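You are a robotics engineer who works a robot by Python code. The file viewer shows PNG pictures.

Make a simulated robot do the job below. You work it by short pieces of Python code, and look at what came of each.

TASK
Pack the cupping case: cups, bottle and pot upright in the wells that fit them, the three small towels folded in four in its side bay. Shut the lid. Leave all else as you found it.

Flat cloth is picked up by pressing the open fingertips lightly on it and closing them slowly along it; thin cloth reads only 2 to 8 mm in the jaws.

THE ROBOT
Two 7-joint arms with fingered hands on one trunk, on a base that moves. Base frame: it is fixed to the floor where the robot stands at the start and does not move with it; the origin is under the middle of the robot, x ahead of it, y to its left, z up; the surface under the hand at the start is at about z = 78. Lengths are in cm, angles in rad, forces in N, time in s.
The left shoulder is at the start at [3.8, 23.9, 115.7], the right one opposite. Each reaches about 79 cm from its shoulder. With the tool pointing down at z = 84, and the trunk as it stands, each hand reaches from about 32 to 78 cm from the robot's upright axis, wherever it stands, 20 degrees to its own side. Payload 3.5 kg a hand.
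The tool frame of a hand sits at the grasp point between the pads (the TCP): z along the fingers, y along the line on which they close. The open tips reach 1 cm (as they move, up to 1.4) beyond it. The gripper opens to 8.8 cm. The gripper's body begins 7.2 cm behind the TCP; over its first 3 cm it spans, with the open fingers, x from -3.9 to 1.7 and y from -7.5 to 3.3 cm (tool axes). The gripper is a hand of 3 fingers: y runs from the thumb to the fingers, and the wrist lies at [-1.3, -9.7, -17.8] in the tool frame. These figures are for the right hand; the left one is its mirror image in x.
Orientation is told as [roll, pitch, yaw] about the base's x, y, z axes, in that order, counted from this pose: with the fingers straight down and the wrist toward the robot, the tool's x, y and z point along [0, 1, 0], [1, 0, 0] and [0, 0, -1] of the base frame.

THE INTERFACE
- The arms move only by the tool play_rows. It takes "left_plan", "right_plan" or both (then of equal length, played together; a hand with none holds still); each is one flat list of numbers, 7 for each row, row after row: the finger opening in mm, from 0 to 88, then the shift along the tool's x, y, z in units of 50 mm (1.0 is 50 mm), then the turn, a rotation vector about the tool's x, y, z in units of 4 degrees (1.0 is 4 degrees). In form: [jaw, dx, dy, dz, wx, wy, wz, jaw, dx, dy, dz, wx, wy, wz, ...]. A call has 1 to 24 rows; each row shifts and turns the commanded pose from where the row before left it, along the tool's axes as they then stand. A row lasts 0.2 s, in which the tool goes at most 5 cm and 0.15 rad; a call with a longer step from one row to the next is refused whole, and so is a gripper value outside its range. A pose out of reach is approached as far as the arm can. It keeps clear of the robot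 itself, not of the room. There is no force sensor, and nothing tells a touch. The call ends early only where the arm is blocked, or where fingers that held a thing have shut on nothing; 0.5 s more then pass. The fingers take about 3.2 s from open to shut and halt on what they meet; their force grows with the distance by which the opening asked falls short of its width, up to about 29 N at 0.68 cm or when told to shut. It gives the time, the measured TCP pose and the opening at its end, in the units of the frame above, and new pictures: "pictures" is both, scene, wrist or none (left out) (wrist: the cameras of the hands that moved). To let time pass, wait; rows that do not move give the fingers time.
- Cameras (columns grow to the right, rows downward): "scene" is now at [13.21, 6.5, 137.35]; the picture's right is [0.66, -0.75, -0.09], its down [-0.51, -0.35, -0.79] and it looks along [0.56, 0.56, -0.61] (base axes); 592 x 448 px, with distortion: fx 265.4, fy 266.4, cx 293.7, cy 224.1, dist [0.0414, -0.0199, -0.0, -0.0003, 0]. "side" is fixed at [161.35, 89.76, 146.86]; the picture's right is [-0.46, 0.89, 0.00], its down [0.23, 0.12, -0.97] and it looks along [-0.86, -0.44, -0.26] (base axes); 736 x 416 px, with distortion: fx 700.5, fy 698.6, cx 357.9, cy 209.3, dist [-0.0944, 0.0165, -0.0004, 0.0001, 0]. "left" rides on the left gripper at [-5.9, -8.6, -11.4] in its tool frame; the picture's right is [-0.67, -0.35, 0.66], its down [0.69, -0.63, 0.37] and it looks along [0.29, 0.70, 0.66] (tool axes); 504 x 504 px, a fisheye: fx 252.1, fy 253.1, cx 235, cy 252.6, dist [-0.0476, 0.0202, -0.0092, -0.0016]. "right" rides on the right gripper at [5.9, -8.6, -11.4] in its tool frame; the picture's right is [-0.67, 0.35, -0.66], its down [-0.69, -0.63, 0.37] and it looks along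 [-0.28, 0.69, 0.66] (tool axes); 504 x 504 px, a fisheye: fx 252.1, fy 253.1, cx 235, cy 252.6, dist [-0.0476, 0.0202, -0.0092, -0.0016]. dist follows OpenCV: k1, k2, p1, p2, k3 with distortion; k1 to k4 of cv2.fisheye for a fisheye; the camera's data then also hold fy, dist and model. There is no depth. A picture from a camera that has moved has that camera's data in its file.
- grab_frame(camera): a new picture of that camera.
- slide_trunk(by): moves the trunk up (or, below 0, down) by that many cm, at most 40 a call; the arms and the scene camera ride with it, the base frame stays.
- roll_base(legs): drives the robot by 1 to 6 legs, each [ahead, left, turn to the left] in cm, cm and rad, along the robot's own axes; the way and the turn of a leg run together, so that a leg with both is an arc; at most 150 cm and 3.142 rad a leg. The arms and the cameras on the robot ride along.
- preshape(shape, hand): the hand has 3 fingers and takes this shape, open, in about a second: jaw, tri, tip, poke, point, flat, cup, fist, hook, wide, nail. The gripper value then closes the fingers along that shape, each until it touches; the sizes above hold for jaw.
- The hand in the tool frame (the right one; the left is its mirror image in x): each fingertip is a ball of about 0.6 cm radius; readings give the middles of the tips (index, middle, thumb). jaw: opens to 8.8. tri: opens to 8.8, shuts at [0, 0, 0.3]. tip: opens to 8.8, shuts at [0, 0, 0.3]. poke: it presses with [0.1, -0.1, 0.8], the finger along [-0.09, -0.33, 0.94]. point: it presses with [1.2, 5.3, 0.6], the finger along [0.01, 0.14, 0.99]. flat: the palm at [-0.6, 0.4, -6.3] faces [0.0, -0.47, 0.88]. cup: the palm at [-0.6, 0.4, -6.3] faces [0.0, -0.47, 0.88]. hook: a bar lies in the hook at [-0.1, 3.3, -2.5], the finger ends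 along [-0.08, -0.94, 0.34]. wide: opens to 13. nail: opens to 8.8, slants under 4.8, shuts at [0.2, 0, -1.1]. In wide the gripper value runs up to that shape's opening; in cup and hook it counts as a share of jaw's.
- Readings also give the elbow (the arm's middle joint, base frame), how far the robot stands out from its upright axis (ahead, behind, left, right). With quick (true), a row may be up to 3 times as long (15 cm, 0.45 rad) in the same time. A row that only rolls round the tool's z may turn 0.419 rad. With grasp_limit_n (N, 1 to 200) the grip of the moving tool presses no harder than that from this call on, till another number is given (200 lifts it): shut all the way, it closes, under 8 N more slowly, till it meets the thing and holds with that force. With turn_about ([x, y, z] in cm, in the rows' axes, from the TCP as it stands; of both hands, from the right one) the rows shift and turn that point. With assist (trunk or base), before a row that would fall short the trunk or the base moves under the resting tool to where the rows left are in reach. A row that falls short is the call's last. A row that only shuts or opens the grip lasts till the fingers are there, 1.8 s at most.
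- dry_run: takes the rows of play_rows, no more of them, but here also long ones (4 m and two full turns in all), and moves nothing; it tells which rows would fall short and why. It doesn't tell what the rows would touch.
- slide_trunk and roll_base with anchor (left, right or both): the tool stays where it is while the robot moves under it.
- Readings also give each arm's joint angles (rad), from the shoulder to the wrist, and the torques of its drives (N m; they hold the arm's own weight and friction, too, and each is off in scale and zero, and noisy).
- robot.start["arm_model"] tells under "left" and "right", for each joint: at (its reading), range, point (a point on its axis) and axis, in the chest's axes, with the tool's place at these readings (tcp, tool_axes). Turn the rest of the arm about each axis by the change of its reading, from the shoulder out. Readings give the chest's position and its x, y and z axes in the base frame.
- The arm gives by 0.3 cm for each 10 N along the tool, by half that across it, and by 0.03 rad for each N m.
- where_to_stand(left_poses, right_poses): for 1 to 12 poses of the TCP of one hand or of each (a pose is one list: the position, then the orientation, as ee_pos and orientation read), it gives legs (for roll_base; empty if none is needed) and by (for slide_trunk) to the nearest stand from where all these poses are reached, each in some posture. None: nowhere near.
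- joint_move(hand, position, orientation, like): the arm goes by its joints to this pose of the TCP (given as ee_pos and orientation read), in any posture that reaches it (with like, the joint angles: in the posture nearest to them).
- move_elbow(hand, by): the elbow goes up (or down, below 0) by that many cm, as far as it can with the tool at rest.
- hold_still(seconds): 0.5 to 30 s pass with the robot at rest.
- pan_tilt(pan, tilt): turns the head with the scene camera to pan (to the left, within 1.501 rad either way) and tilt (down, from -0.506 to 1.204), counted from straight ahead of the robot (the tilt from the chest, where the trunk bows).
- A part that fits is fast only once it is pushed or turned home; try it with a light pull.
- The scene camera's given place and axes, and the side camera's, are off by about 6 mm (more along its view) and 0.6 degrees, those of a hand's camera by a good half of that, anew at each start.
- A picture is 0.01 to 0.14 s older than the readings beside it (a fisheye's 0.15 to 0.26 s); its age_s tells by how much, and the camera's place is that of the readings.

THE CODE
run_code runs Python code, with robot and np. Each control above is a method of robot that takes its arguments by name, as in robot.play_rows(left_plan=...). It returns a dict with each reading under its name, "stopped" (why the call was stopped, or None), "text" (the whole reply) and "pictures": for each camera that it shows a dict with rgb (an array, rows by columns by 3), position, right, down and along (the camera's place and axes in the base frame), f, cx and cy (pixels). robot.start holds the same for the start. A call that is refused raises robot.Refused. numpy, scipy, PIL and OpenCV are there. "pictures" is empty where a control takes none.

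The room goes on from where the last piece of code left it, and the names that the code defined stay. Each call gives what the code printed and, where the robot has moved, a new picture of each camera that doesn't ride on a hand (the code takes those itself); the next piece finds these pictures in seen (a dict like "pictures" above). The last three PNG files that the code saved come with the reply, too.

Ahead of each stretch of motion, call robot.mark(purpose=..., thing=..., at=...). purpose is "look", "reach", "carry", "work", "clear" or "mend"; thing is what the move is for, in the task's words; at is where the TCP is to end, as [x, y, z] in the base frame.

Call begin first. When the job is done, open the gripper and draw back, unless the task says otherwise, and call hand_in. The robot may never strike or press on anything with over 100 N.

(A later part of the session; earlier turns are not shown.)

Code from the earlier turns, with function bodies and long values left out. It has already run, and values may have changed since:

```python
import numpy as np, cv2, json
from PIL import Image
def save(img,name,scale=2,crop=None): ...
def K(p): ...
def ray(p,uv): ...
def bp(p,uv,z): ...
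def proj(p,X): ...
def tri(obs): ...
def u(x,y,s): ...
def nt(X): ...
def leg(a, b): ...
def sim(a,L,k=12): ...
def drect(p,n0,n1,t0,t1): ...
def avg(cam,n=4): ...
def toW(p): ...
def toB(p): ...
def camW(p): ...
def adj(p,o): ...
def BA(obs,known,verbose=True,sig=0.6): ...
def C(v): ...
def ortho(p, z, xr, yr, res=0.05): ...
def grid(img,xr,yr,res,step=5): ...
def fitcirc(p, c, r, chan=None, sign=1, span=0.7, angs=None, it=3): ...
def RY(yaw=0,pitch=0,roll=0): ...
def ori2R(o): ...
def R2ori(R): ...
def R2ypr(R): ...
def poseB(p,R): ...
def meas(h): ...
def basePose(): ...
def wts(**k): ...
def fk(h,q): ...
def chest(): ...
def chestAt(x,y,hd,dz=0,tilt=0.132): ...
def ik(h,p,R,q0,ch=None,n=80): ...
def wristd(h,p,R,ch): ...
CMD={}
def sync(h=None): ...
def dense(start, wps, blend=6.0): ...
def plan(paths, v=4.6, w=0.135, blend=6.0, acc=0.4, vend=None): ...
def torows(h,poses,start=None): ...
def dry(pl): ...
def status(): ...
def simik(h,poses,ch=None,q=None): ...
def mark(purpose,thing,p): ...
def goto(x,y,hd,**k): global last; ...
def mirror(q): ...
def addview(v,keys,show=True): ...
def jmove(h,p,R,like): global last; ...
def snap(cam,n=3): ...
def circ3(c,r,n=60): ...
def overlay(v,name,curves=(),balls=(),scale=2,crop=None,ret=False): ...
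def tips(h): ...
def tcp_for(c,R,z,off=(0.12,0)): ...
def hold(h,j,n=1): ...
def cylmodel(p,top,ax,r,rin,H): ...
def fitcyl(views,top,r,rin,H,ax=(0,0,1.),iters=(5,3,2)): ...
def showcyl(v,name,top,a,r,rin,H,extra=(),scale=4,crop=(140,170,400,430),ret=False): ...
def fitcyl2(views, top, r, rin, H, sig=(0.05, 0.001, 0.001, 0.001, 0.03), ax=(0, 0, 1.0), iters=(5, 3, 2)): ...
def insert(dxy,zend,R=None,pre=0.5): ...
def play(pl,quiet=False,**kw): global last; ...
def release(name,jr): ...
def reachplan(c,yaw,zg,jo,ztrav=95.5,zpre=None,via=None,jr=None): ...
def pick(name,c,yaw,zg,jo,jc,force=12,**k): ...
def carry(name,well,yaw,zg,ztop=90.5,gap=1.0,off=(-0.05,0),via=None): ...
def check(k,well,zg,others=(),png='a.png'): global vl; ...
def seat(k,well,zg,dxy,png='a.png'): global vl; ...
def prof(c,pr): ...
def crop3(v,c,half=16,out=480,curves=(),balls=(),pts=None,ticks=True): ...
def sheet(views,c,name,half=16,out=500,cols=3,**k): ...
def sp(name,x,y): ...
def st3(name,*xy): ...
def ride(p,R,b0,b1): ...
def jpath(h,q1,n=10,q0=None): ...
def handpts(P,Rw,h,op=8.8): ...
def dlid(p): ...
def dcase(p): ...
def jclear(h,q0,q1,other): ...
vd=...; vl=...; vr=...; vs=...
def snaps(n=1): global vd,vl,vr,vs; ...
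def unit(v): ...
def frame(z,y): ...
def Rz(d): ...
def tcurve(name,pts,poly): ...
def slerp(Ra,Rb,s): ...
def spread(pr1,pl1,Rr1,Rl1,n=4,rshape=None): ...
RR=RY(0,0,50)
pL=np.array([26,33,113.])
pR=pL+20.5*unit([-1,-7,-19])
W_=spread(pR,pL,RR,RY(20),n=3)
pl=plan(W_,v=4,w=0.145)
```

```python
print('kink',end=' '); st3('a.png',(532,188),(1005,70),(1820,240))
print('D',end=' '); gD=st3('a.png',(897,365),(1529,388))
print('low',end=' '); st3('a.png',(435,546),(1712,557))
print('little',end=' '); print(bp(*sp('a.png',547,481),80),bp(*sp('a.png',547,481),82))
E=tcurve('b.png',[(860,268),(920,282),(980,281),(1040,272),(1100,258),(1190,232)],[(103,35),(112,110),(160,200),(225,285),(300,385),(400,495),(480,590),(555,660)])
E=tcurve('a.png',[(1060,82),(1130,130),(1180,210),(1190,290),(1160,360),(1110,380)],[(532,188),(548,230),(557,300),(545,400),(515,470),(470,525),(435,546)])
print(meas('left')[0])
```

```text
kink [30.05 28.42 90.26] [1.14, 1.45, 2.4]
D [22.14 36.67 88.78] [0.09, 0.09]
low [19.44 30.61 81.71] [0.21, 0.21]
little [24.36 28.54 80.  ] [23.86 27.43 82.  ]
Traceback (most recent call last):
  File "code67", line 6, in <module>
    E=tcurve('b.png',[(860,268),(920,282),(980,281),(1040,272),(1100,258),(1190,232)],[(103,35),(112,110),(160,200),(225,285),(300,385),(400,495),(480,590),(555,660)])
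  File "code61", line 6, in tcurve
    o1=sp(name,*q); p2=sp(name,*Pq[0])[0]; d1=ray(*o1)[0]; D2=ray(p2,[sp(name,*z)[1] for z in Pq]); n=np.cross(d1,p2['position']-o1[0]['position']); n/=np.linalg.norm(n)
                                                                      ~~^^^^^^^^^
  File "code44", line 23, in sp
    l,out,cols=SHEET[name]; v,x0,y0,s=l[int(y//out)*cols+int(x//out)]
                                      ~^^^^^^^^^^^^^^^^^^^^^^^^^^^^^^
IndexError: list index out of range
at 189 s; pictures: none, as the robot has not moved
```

```python
E=tcurve('b.png',[(860,268),(920,282),(980,281),(1040,272),(1100,258),(1190,232)],[(103,35),(112,110),(160,200),(225,285),(300,385),(400,495),(480,590),(553,657)])
E=tcurve('a.png',[(1005,70),(1060,82),(1130,130),(1180,210),(1190,290),(1160,360),(1110,380)],[(450,100),(490,150),(532,188),(548,230),(557,300),(545,400),(515,470),(470,525),(435,546)])
E=tcurve('a.png',[(1005,70),(1060,82),(1130,130),(1180,210),(1190,290),(1160,360),(1110,380)],[(1775,50),(1800,170),(1820,240),(1850,310),(1863,380),(1850,460),(1805,520),(1712,557)])
print(meas('left')[0])
```

```text
(860, 268) [ 25.76  32.33 111.64] [0.0, 0.0] [121. 127.]
(920, 282) [ 24.97  30.87 112.01] [0.06, 0.06] [112. 111.]
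(980, 281) [ 24.55  29.77 111.98] [0.01, 0.01] [112. 111.]
(1040, 272) [ 25.31  29.8  109.04] [0.0, 0.0] [183. 230.]
(1100, 258) [ 26.1   29.4  106.01] [0.0, 0.0] [268. 343.]
(1190, 232) [28.56 28.62 97.2 ] [0.0, 0.0] [495. 604.]
(1005, 70) [31.86 30.28 86.93] [0.0, 0.0] [548. 232.]
(1060, 82) [29.9  28.1  89.11] [0.0, 0.0] [550. 248.]
(1130, 130) [27.22 26.18 89.27] [0.01, 0.01] [555. 319.]
(1180, 210) [24.01 25.32 88.38] [0.0, 0.0] [537. 420.]
(1190, 290) [21.26 25.72 87.55] [0.0, 0.0] [494. 495.]
(1160, 360) [19.22 27.47 85.97] [0.01, 0.01] [444. 541.]
(1110, 380) [19.14 29.93 82.51] [0.07, 0.07] [435. 546.]
(1005, 70) [27.97 28.18 99.28] [0.06, 0.06] [1775.   50.]
(1060, 82) [43.66 33.71 39.6 ] [0.01, 0.01] [1732.  549.]
(1130, 130) [27.39 26.23 88.42] [0.0, 0.0] [1836.  278.]
(1180, 210) [24.57 25.49 83.13] [0.0, 0.0] [1856.  423.]
(1190, 290) [21.1  25.48 93.05] [0.0, 0.0] [1856.  341.]
(1160, 360) [19.2  27.57 84.88] [0.0, 0.0] [1796.  524.]
(1110, 380) [ 19.64  27.05 103.19] [0.0, 0.0] [1797.  158.]
[ 25.98  32.74 113.22]
at 189 s; pictures: none, as the robot has not moved
```

```python
status()
pL0=CMD['left'][0].copy(); pL=np.array([23,31,113.]); dpsi=-85; Q=Rz(dpsi)
Bc=pL+Q@(np.array([31.2,29.5,89])-pL0); print(Bc)
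RRg=RY(30,0,48)
pl=plan({'left':[(pL,RY(20+dpsi),0)],'right':[(Bc+[0,0,1]-12*RRg[:,2],RRg,45)]},w=0.145)
if 'every row' in dry(pl)['text']:
    q,e,mm,el=simik('right',pl['right']); print(q,el)
    mark('reach','green towel',Bc)
    play(pl); last=robot.hold_still(seconds=1.5)
    sheet(snaps()[:3],Bc,'a.png',12,out=660,cols=3,balls=[(Bc,.3)])
```

```text
left [ 25.98  32.74 113.22] [19.88 -0.11  0.11] open 0.0 err [-0.02 -0.26  0.22] 0.2 q [ 2.08  0.85 -1.44  1.79  2.03 -1.96  2.34] elbow [  7.08  58.05 131.3 ]
right [25.03 16.02 99.59] [-0.12  0.11 49.68] open 5.3 err [ 0.04 -0.    0.02] 0.36 q [ 0.69  0.94 -0.47  2.11  1.27 -1.07  1.61] elbow [ -2.34 -19.39 101.4 ]
t 182.0 stopped None
[19.97 25.51 89.  ]
dry: 13 rows every row is in reach
left fingertips at the last pose, as now bent (base frame): [[78.0, 1.0, 112.7], [77.0, -0.2, 112.8], [78.0, -0.2, 112.7]]
right fingertips at the last pose, as now bent (base frame): [[69.6, 8.8, 98.2], [68.9, 9.3, 97.2], [73.2, 14.4, 97.9]]
[ 0.84  0.86 -0.55  1.76  1.97 -1.16  0.78] [  1.45 -16.91 102.16]
left [ 22.99  30.79 112.92] [-64.99   0.11   0.11] open 0.0 err [-0.01 -0.21 -0.08] 0.16 q [ 1.59  0.93 -0.87  1.78  2.13 -1.54  0.54] t 192.0
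right [24.5  17.85 97.97] [30.02  0.23 47.78] open 4.49 err [ 0.07  0.06 -0.06] 0.32 q [ 0.84  0.87 -0.55  1.76  1.97 -1.16  0.78] t 192.0
at 194 s; pictures: scene, side, a.png
```

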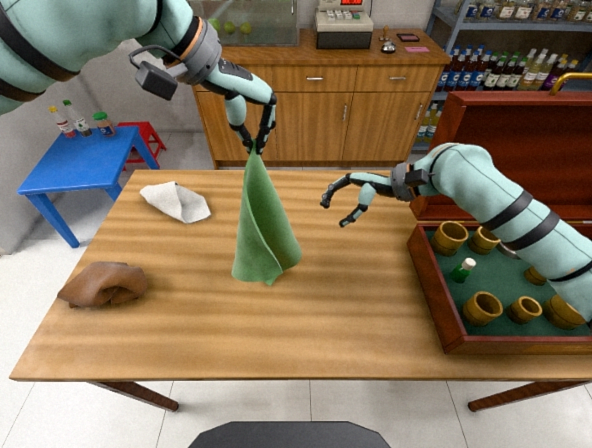

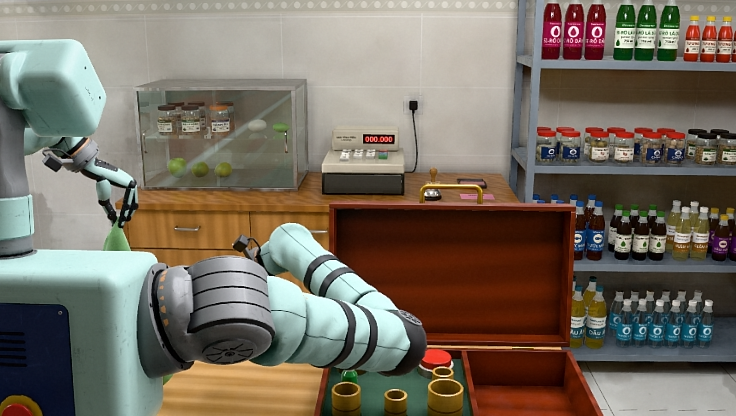

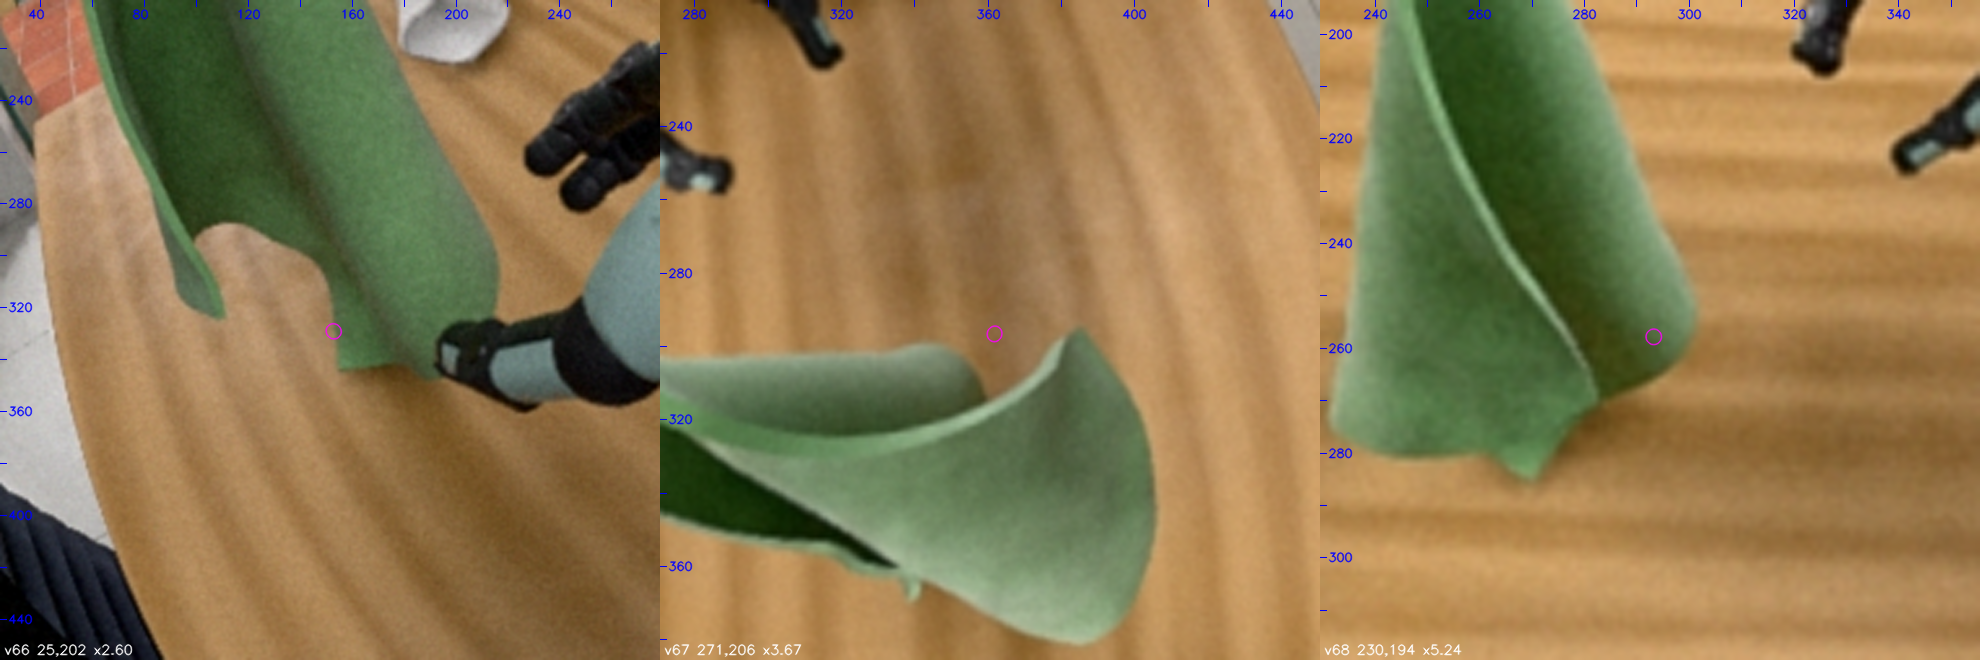

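```python
print('B',end=' '); gB=st3('a.png',(223,318),(1080,329),(1598,400))
SE=tcurve('a.png',[(205,265),(180,228),(150,175),(120,100)],[(1080,329),(1055,365),(1020,392),(970,418),(900,440),(830,446),(750,432)])
SE2=tcurve('a.png',[(205,265),(180,228),(150,175),(120,100)],[(1598,400),(1570,340),(1520,275),(1470,200),(1430,100),(1405,5)])
BE=tcurve('a.png',[(1105,358),(1135,400),(1152,460)],[(223,318),(200,313),(180,295),(170,250)])
BE2=tcurve('a.png',[(1105,358),(1135,400),(1152,460),(1150,560)],[(1598,400),(1575,420),(1530,445),(1490,455),(1400,457),(1335,438)])
```

```text
B [16.29 27.27 90.85] [0.1, 0.3, 0.32]
(205, 265) [16.9  28.07 93.01] [0.01, 0.01] [1065.  350.]
(180, 228) [16.8  28.54 94.72] [0.01, 0.01] [1064.  352.]
(150, 175) [16.78 29.22 96.86] [0.0, 0.0] [1059.  359.]
(120, 100) [17.   30.11 99.52] [0.01, 0.01] [1043.  374.]
(205, 265) [16.87 28.29 92.8 ] [0.01, 0.01] [1575.  351.]
(180, 228) [16.77 28.76 94.53] [0.01, 0.01] [1559.  326.]
(150, 175) [16.74 29.55 96.65] [0.01, 0.01] [1532.  291.]
(120, 100) [16.95 30.57 99.28] [0.0, 0.0] [1496.  238.]
(1105, 358) [15.76 28.22 90.53] [0.0, 0.0] [207. 315.]
(1135, 400) [15.02 29.96 90.1 ] [0.0, 0.0] [186. 300.]
(1152, 460) [14.86 32.17 89.52] [0.0, 0.0] [176. 276.]
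(1105, 358) [15.78 28.15 90.19] [0.0, 0.0] [1580.  415.]
(1135, 400) [15.04 29.86 89.46] [0.0, 0.0] [1533.  443.]
(1152, 460) [14.88 32.09 88.8 ] [0.01, 0.01] [1474.  455.]
(1150, 560) [15.62 35.65 87.64] [0.0, 0.0] [1384.  452.]
at 194 s; pictures: none, as the robot has not moved
```

```python
def airpinch(h,c,e1,e2,zdir,ydir,name,a=1.7,b=2.0,jo=34,back=6,via=None):
    n=unit(np.cross(e1,e2)); n=n*np.sign(n@np.array(ydir)); R=frame(zdir,n); p=c+a*unit(e1)+b*unit(e2)-0.3*R[:,2]; print('n',n,'p',p,R2ypr(R))
    wps=(via or [])+[(p-back*R[:,2],R,jo+4),(p,R,jo)]
    pl=plan({h:wps},v=[4]*(len(wps)-1)+[2.5],blend=3)
    if 'every row' not in dry(pl)['text']: return None
    mark('reach',name,p); pl[h]+=[(p,R,0)]; play(pl,grasp_limit_n=200); print(last[h+'_fingertips']); return p
p=airpinch('right',gB,[-0.41,0.85,-0.33],[0.14,0.37,0.92],[-0.39,0.8,-0.45],[1,0,0],'green towel')
if p is not None: sheet(snaps()[:3],p,'a.png',8,out=600,cols=3)
```

```text
n [ 0.9   0.33 -0.27] p [15.99 29.21 92.26] [18.31 14.8  62.18]
dry: 8 rows every row is in reach
right fingertips at the last pose, as now bent (base frame): [[81.6, 2.4, 91.8], [81.4, 3.1, 90.6], [85.6, 6.5, 92.9]]
right [16.   29.27 92.27] [18.5  14.61 62.22] open 0.0 err [0.01 0.06 0.01] 0.26 q [ 0.71  0.68 -0.76  2.01  1.37 -0.95  1.51] t 198.5
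[[0.6, 0.08, 0.29], [-0.85, 0.05, 0.4], [-0.16, -0.95, 0.31]]
at 200 s; pictures: scene, side, a.png
```

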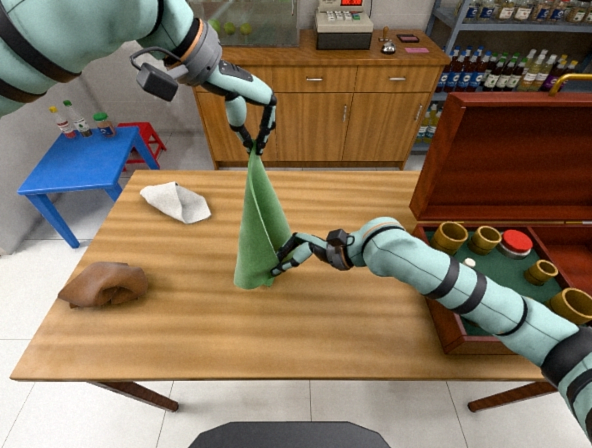

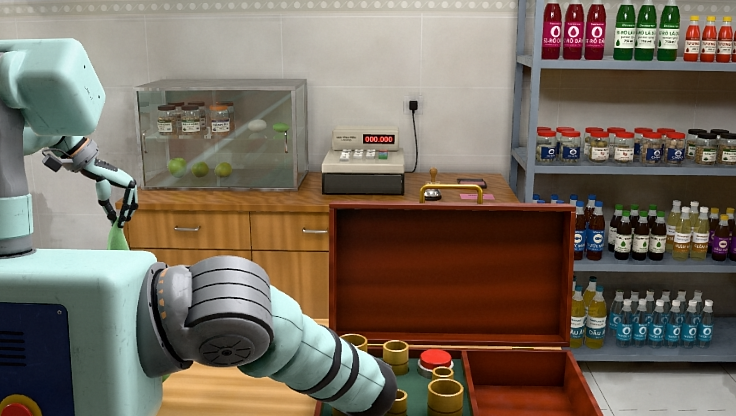

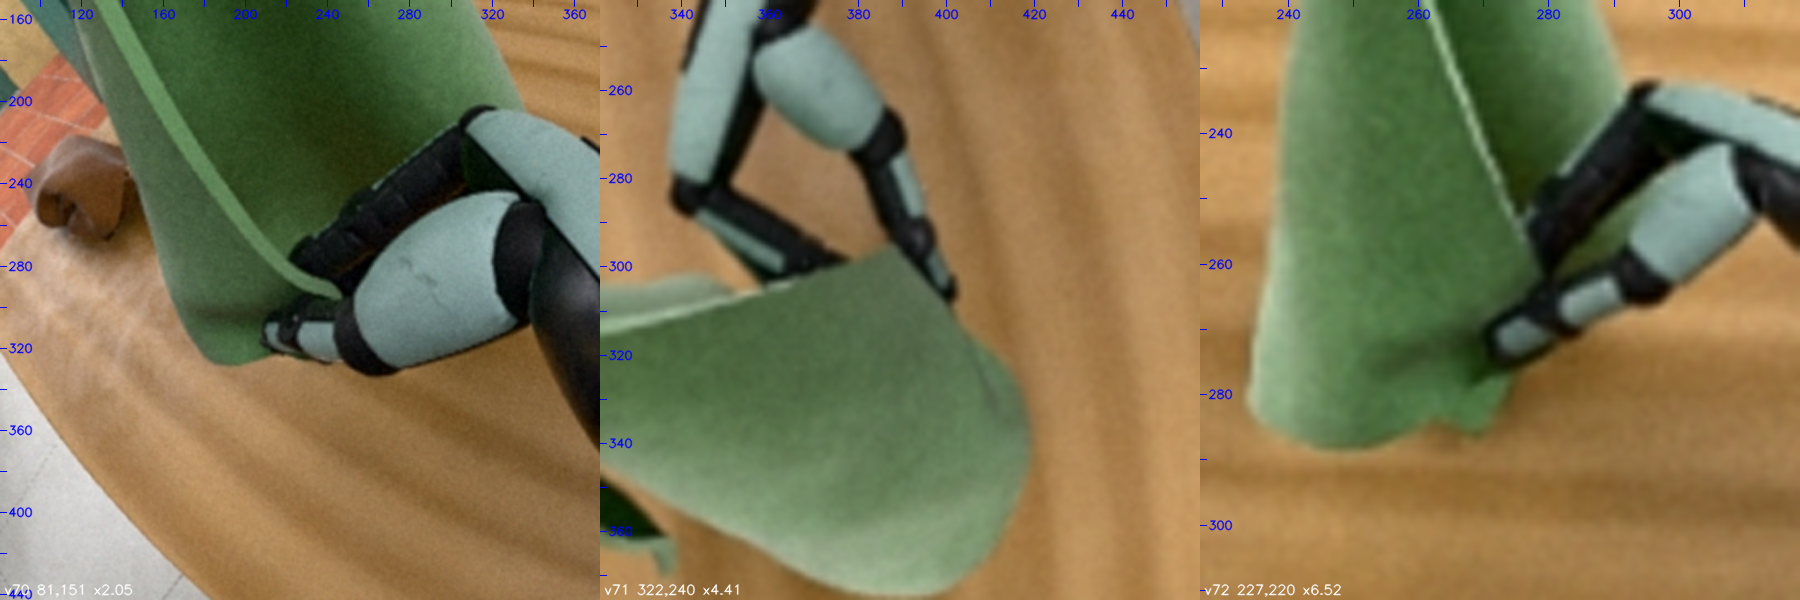

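```python
print(toW(last['right_elbow']))
W_=spread(np.array([23,15.2,106]),np.array([23,36.8,106]),RY(0),RY(0))
pl=plan(W_,v=3.5,w=0.14)
if 'every row' in dry(pl)['text']:
    mark('work','green towel',[23,15.2,106])
    play(pl); last=robot.hold_still(seconds=0.5); print(toW(last['right_elbow']),toW(last['left_elbow']))
    sheet(snaps()[:3],(23,26,94),'a.png',17,out=660,cols=3)
```

```text
[ -0.66 -12.81  96.2 ]
dry: 13 rows every row is in reach
left fingertips at the last pose, as now bent (base frame): [[79.8, -4.4, 105.7], [80.4, -5.8, 105.8], [80.8, -4.9, 105.7]]
right fingertips at the last pose, as now bent (base frame): [[71.5, 14.1, 105.7], [70.9, 15.5, 105.6], [72.2, 15.2, 105.7]]
right [ 23.07  15.27 106.04] [ 0.28  0.11 -0.29] open 0.0 err [0.07 0.07 0.04] 0.42 q [ 1.53  0.99 -1.    2.12  1.76 -2.02  2.07] t 203.0
left [ 22.95  36.63 106.02] [-0.   -0.23  0.11] open 0.0 err [-0.05 -0.17  0.02] 0.26 q [ 1.73  1.05 -1.25  2.12  1.72 -1.78  2.03] t 203.0
[  7.67 -13.74 119.  ] [  6.11  65.8  123.9 ]
at 205 s; pictures: scene, side, a.png
```

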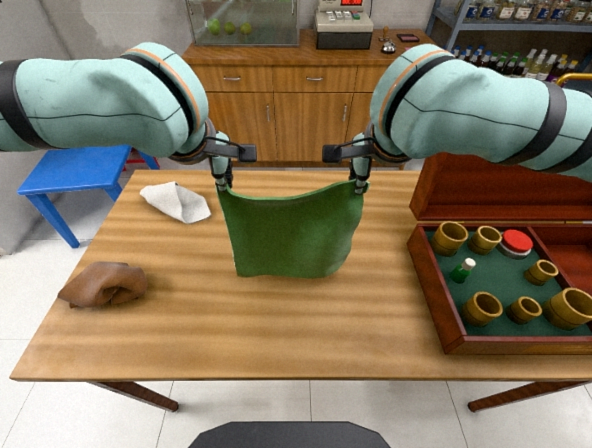

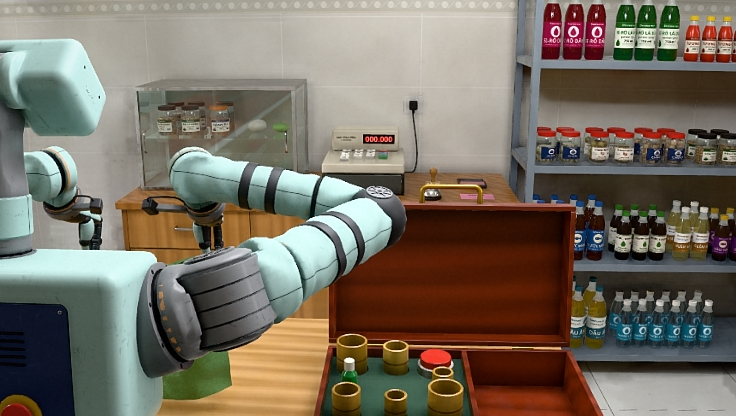

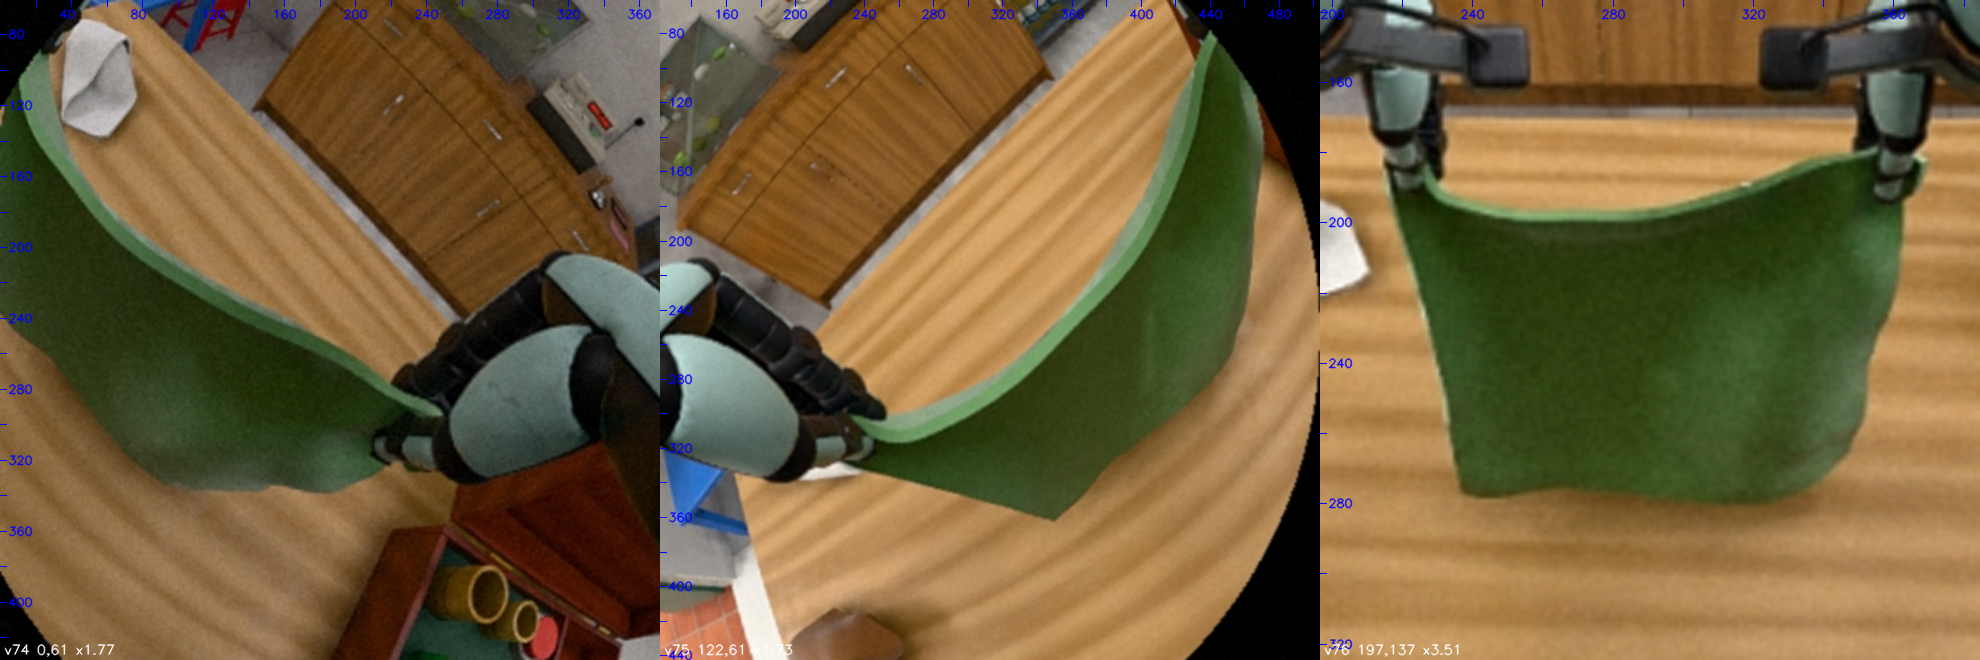

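```python
print('bottom left',end=' '); st3('a.png',(1054,519),(1462,492))
TE=tcurve('a.png',[(1440,200),(1500,212),(1600,216),(1680,205),(1750,185),(1820,163),(1870,151)],[(860,415),(905,435),(1000,395),(1080,310),(1150,215),(1190,120),(1212,35)])
pts=np.vstack([meas('left')[0],TE,meas('right')[0]]); print(np.linalg.norm(np.diff(pts,axis=0),axis=1).sum())
print(bp(C(vd),(232,384),81), tri([(C(vd),(232,384)),sp('a.png',1850,450)]))
```

```text
bottom left [20.51 38.67 80.19] [0.17, 0.17]
(1440, 200) [ 21.62  35.71 105.26] [0.01, 0.01] [906. 435.]
(1500, 212) [ 20.33  32.72 105.78] [0.01, 0.01] [988. 400.]
(1600, 216) [ 20.79  28.29 105.13] [0.0, 0.0] [1093.  293.]
(1680, 205) [ 21.02  24.64 105.63] [0.01, 0.01] [1157.  199.]
(1750, 185) [ 21.42  21.5  106.51] [0.01, 0.01] [1191.  115.]
(1820, 163) [ 21.94  18.41 107.37] [0.01, 0.01] [1209.   46.]
(1870, 151) [ 23.27  15.94 106.5 ] [0.36, 0.36] [1212.   35.]
23.599959729623077
[25.22 13.37 81.  ] (array([22.74, 12.87, 82.3 ]), [0.18, 0.18])
at 205 s; pictures: none, as the robot has not moved
```

```python
def both(X,z,yl,yr,R=None,j=0,zr=0): 
    R=RY(0) if R is None else R
    return ((X,yl,z),R,j),((X,yr,z+zr),R,j)
def bothplan(L,**k): return plan({'left':[a for a,b in L],'right':[b for a,b in L]},**k)
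yl,yr=37.4,14.6
pl=bothplan([both(38,106,yl,yr,zr=-0.6),both(37,103,yl,yr,zr=-0.6),both(19.5,89.5,yl,yr,zr=-0.6)],v=[3,2.5,2.5],blend=2)
if 'every row' in dry(pl)['text']:
    mark('work','green towel',[19.5,yr,89])
    play(pl); print(toW(last['right_elbow']),toW(last['left_elbow']))
    robot.grab_frame(camera='left')
    sheet(snaps()[:3],(28,26,80),'a.png',17,out=660,cols=3)
```

```text
dry: 16 rows every row is in reach
left fingertips at the last pose, as now bent (base frame): [[83.4, -3.5, 89.2], [83.8, -5.0, 89.3], [84.2, -4.1, 89.3]]
right fingertips at the last pose, as now bent (base frame): [[74.5, 16.1, 88.6], [73.9, 17.5, 88.5], [75.1, 17.2, 88.6]]
left [19.41 37.25 89.47] [-0.12  0.11  0.  ] open 0.0 err [-0.09 -0.15 -0.03] 0.16 q [ 1.34  0.96 -1.39  2.23  1.2  -1.73  2.19] t 210.0
right [19.56 14.64 88.91] [ 0.28  0.   -0.17] open 0.0 err [0.06 0.04 0.01] 0.33 q [ 1.1   0.9  -1.14  2.22  1.19 -1.9   2.1 ] t 210.0
[  5.05 -14.99 106.8 ] [  6.25  66.61 112.7 ]
at 210 s; pictures: scene, side, a.png
```

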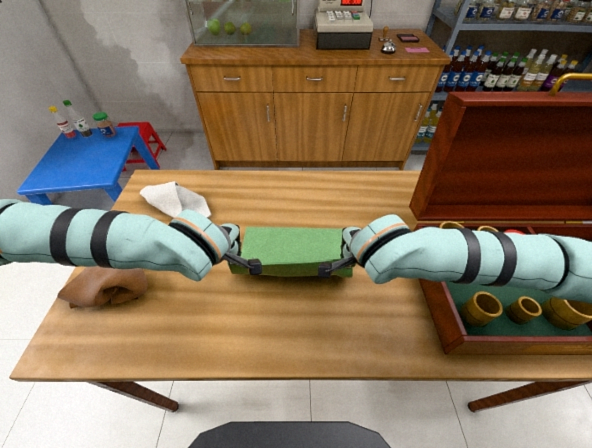

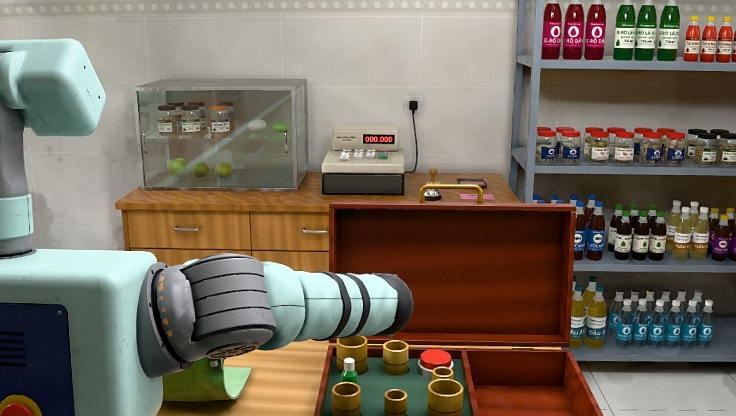

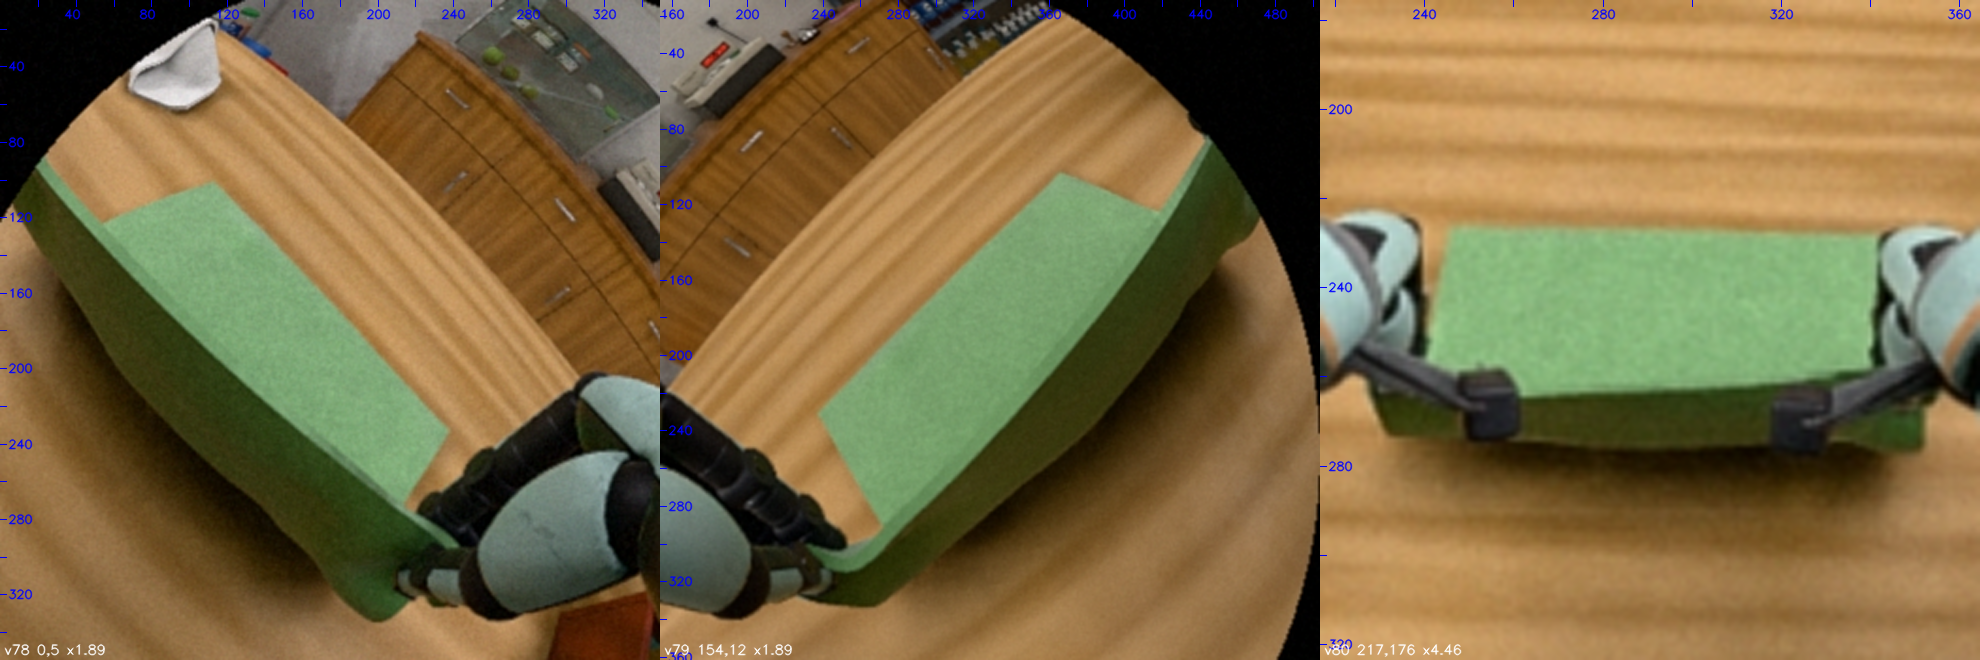

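```python
cL=st3('a.png',(215,182),(818,413),(1450,227)); cR=st3('a.png',(448,431),(1061,173)); print(np.linalg.norm(cL-cR))
print(bp(*sp('a.png',880,520),78.3),bp(*sp('a.png',405,500),78.3))
sheet([vr],meas('right')[0],'b.png',4,out=600,cols=1); A=np.array(Image.open('b.png')); sheet([vl],meas('left')[0],'b.png',4,out=600,cols=1); B=np.array(Image.open('b.png')); Image.fromarray(np.hstack([B,A])).save('b.png')
```

```text
[37.3  38.84 78.04] [0.08, 0.11, 0.04]
[35.97 12.37 78.7 ] [0.12, 0.12]
26.515413709780773
[26.26 38.9  78.3 ] [29.17 12.24 78.3 ]
at 210 s; pictures: b.png
```

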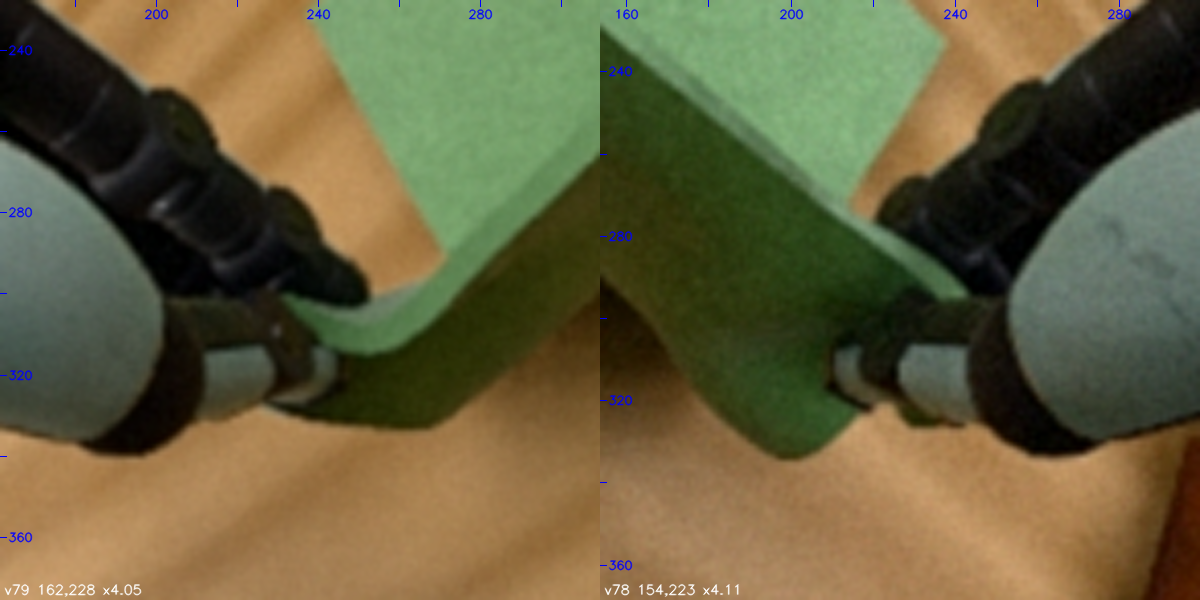

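```python
R=RY(-2)
pl=plan({'left':[((28.5,37.5,87.5),R,0),((35.4,37.6,81.0),R,0)],'right':[((27,14.6,87),R,0),((33.2,14.6,80.9),R,0)]},v=2.5,blend=5)
if 'every row' in dry(pl)['text']:
    mark('work','green towel',[33.2,14.6,80.9])
    play(pl); print(toW(last['right_elbow']),toW(last['left_elbow']))
    robot.grab_frame(camera='left')
    sheet(snaps()[:3],(30,26,80),'a.png',16,out=660,cols=3,balls=[(cL,.3),(cR,.3)])
```

```text
dry: 9 rows every row is in reach
left fingertips at the last pose, as now bent (base frame): [[69.0, -10.1, 80.6], [69.3, -11.6, 80.8], [69.7, -10.7, 80.7]]
right fingertips at the last pose, as now bent (base frame): [[61.9, 10.6, 80.6], [61.3, 12.0, 80.5], [62.6, 11.6, 80.6]]
left [35.36 37.52 80.97] [-1.78  0.11  0.11] open 0.0 err [-0.04 -0.08 -0.03] 0.27 q [ 1.28  0.7  -1.38  1.43  1.01 -1.16  1.57] t 212.4
right [33.23 14.73 80.89] [-1.89  0.   -0.11] open 0.0 err [ 0.03  0.13 -0.01] 0.16 q [ 1.1   0.67 -1.14  1.54  0.94 -1.41  1.64] t 212.4
[  6.83  -9.44 103.5 ] [  8.43  60.63 107.8 ]
at 212 s; pictures: scene, side, a.png
```

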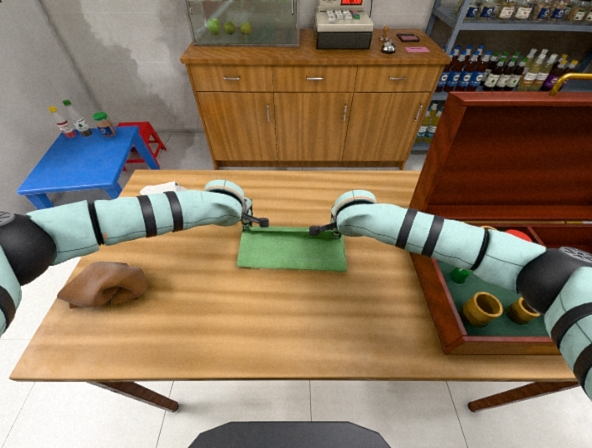

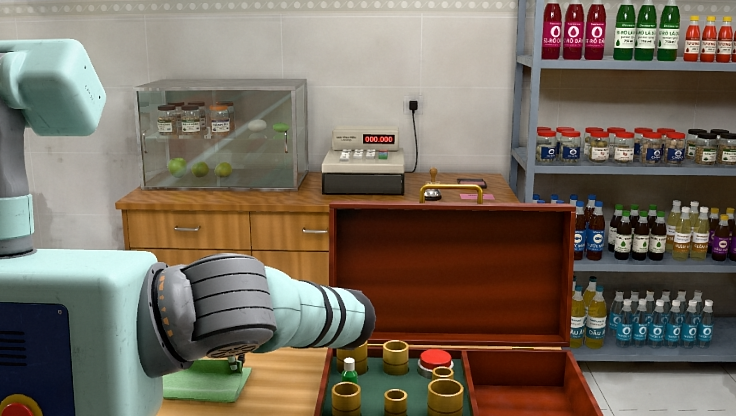

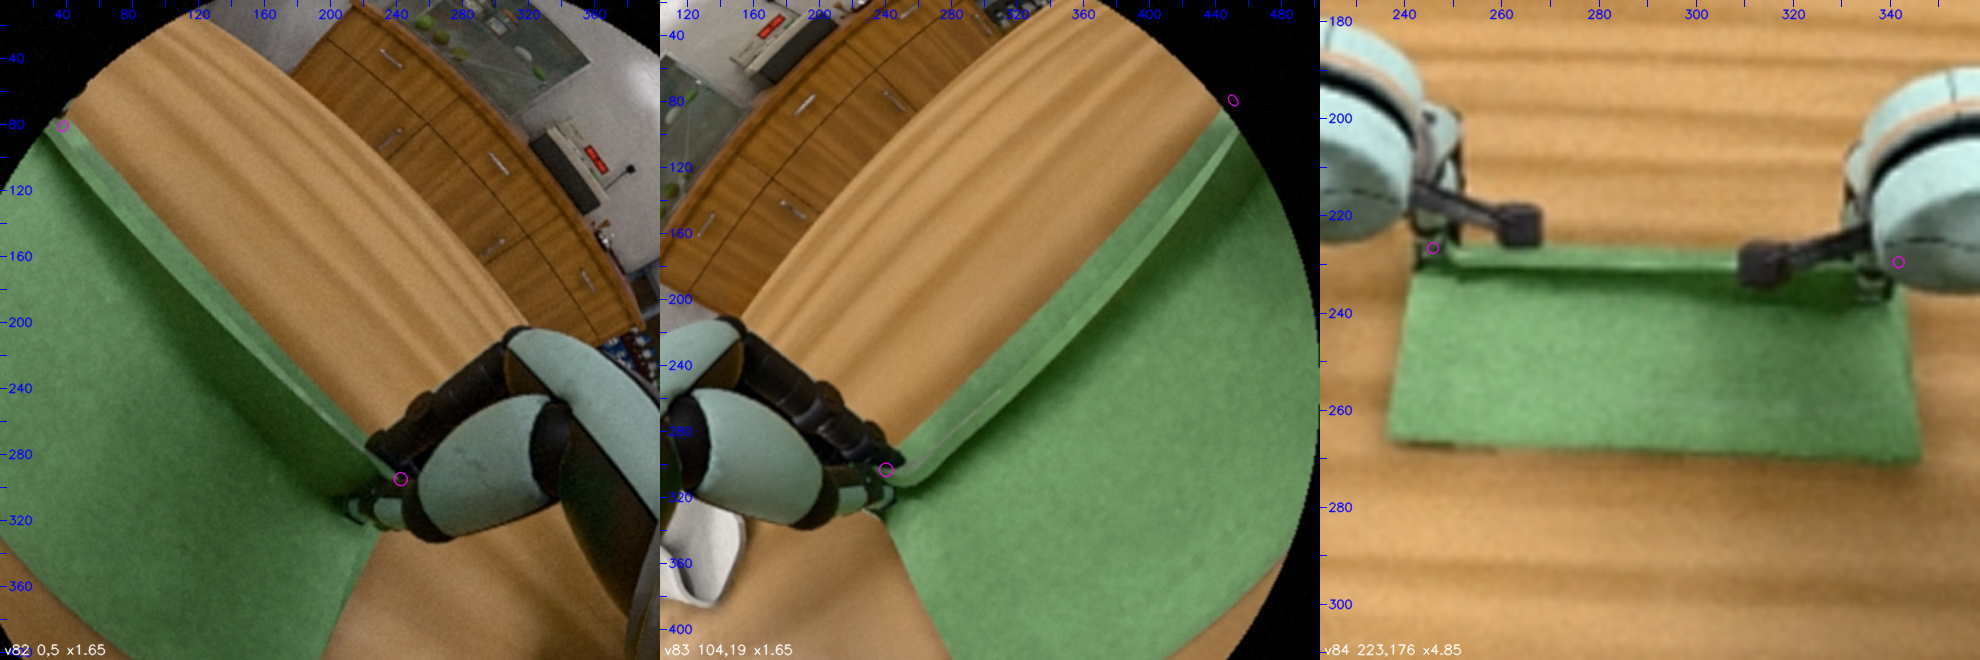

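```python
pl_,pr_=CMD['left'][0],CMD['right'][0]; R=CMD['left'][1]
mark('clear','green towel',pl_+[2,0,6])
pl=plan({'left':[(pl_+[0.3,0,0],R,26),(pl_+[2.5,0,1.0],R,34),(pl_+[2,0,7],R,45),((30,38,88),RY(-80),58)],'right':[(pr_+[0.3,0,0],R,26),(pr_+[2.5,0,1.0],R,34),(pr_+[2,0,7],R,45),((22,4,96),RY(10),70)]},v=[4.7,2.5,4.5,4.5],blend=2,w=0.148)
if 'every row' in dry(pl)['text']:
    play(pl); print(toW(last['right_elbow']),toW(last['left_elbow']))
    robot.grab_frame(camera='left')
    sheet(snaps()[:3],(30,26,80),'a.png',16,out=660,cols=3,balls=[(cL,.3),(cR,.3)])
```

```text
dry: 21 rows every row is in reach
left fingertips at the last pose, as now bent (base frame): [[74.7, -8.6, 87.7], [73.3, -9.3, 87.8], [74.3, -9.5, 87.8]]
right fingertips at the last pose, as now bent (base frame): [[68.0, 24.8, 95.7], [67.2, 26.1, 95.6], [68.5, 26.0, 95.7]]
left [29.92 37.89 87.95] [-79.88  -0.    -0.11] open 5.77 err [-0.08 -0.11 -0.05] 0.16 q [ 1.24  0.86 -1.13  1.4   2.13 -1.13 -0.49] t 217.7
right [22.05  4.05 95.96] [10.08  0.17  0.11] open 6.86 err [ 0.05  0.05 -0.04] 0.22 q [ 1.06  1.34 -0.92  2.24  1.36 -1.43  1.48] t 217.7
[ -2.22 -23.59 114.6 ] [  6.59  65.15 109.7 ]
at 218 s; pictures: scene, side, a.png
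```

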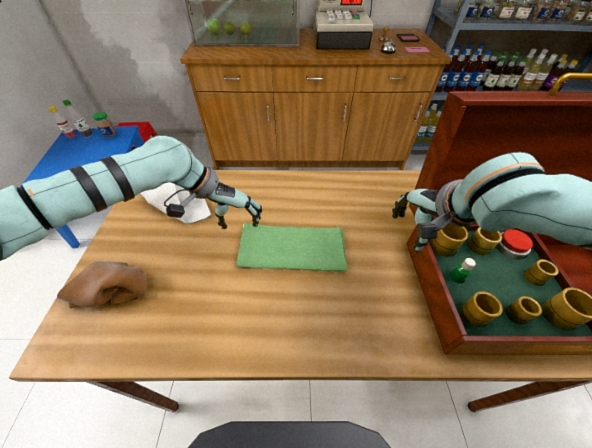

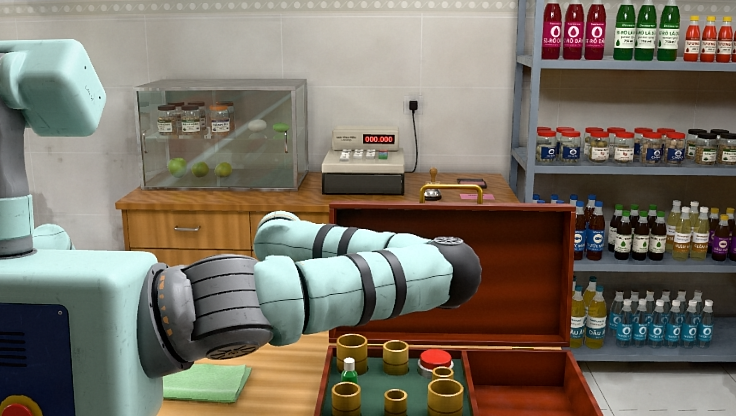

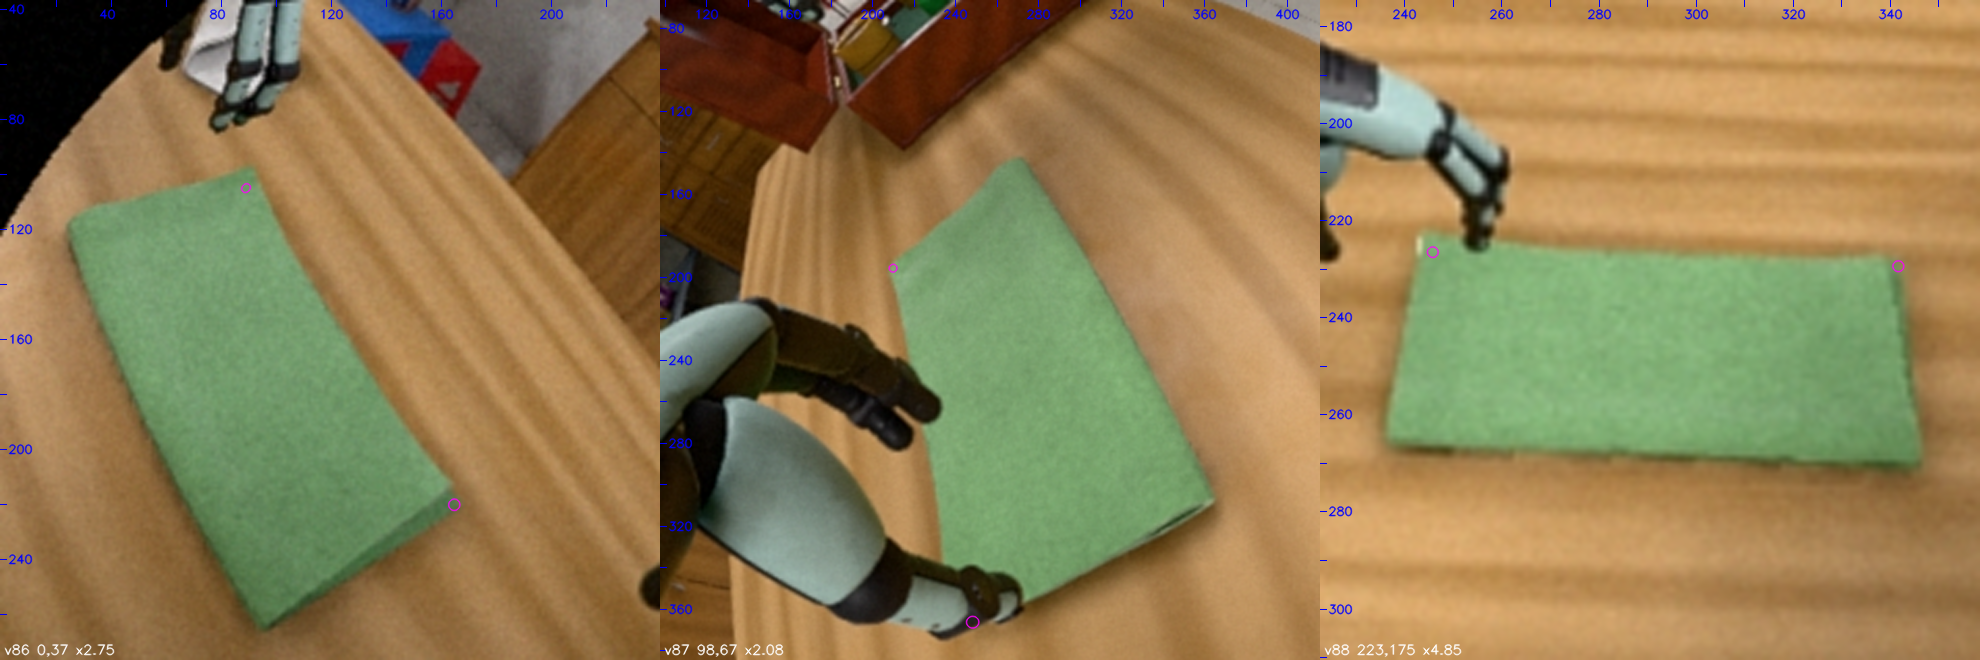

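```python
NL=st3('a.png',(68,228),(1214,502),(1387,443)); NR=st3('a.png',(262,630),(1020,156),(1921,466)); FR=st3('a.png',(452,487),(893,262),(1890,258)); FL=st3('a.png',(252,168),(1424,234))
for yaw in (-90,-80):
    R=RY(yaw,-4); Xc=30.2
    pl=plan({'left':[((Xc,37.4,82),R,54),((Xc,37.4,78.95),R,54),((Xc,34,85),R,0),((Xc-0.3,26,88),R,0),((Xc-0.6,18.3,81.5),R,0),((Xc-0.6,13,81.5),R,0)]}); dry(pl)
```

```text
[24.4  39.4  78.49] [0.04, 0.08, 0.07]
[23.06 12.65 78.83] [0.04, 0.04, 0.04]
[35.54 13.03 79.67] [0.18, 0.33, 0.15]
[37.37 39.13 79.52] [0.01, 0.01]
dry: 19 rows every row is in reach
left fingertips at the last pose, as now bent (base frame): [[63.6, 17.5, 81.3], [62.3, 17.0, 81.4], [65.9, 11.0, 80.9]]
dry: 19 rows every row is in reach
left fingertips at the last pose, as now bent (base frame): [[63.0, 17.3, 81.3], [61.8, 16.6, 81.4], [66.4, 11.3, 80.9]]
at 218 s; pictures: scene, side
```

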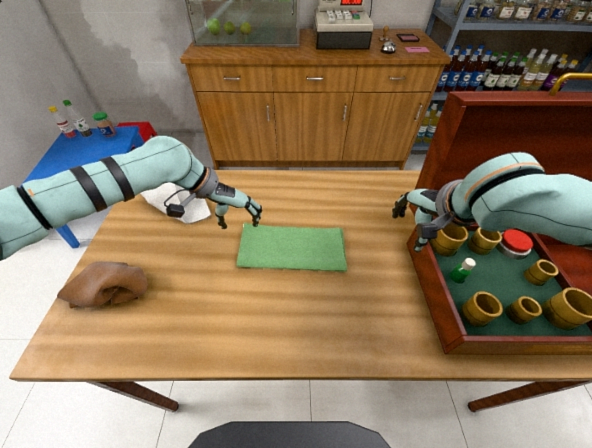

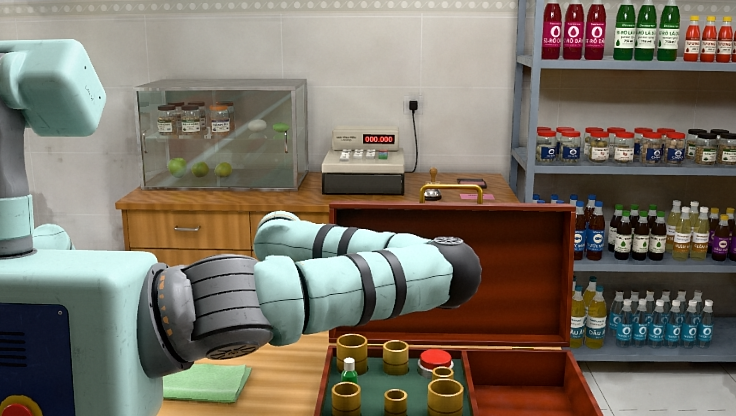

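```python
R=RY(-90,-4); pg=np.array([30.8,37.4,78.95])
pl=plan({'left':[(pg+[0,0,3],R,54),(pg,R,54)]},v=[3.5,1.5],blend=1.5)
mark('reach','green towel',pg)
play(pl); print(last['left_fingertips'],last['left_joint torques'])
pl={'left':[(pg+[0,0,0.0001*(i%2+1)],R,j) for i,j in enumerate(np.linspace(50,0,12))]+[(pg,R,0)]}
play(pl,grasp_limit_n=200); print(last['left_fingertips'],last['left_joint torques'])
robot.grab_frame(camera='left')
sheet(snaps()[:3],(30.5,35,80),'a.png',9,out=660,cols=3)
```

```text
left [30.7  37.25 79.17] [-90.08  -4.41  -0.11] open 5.46 err [-0.1  -0.15  0.22] 0.44 q [ 1.12  0.65 -1.07  1.03  2.27 -1.22 -0.96] t 219.2
[[-0.48, 3.3, 0.36], [0.94, 3.33, 0.31], [0.05, -3.43, 0.26]] [8.95, 3.52, 2.54, 0.46, -0.21, -0.28, -0.09]
left [30.78 37.17 79.2 ] [-90.08  -4.41  -0.11] open 1.17 err [-0.02 -0.23  0.25] 0.44 q [ 1.12  0.64 -1.07  1.02  2.27 -1.22 -0.96] t 223.3
[[-0.51, 1.23, 0.17], [0.87, 1.13, 0.18], [-0.18, -0.53, 0.01]] [7.94, 4.66, 1.94, 0.7, -0.42, -0.48, 0.02]
at 223 s; pictures: scene, side, a.png
```

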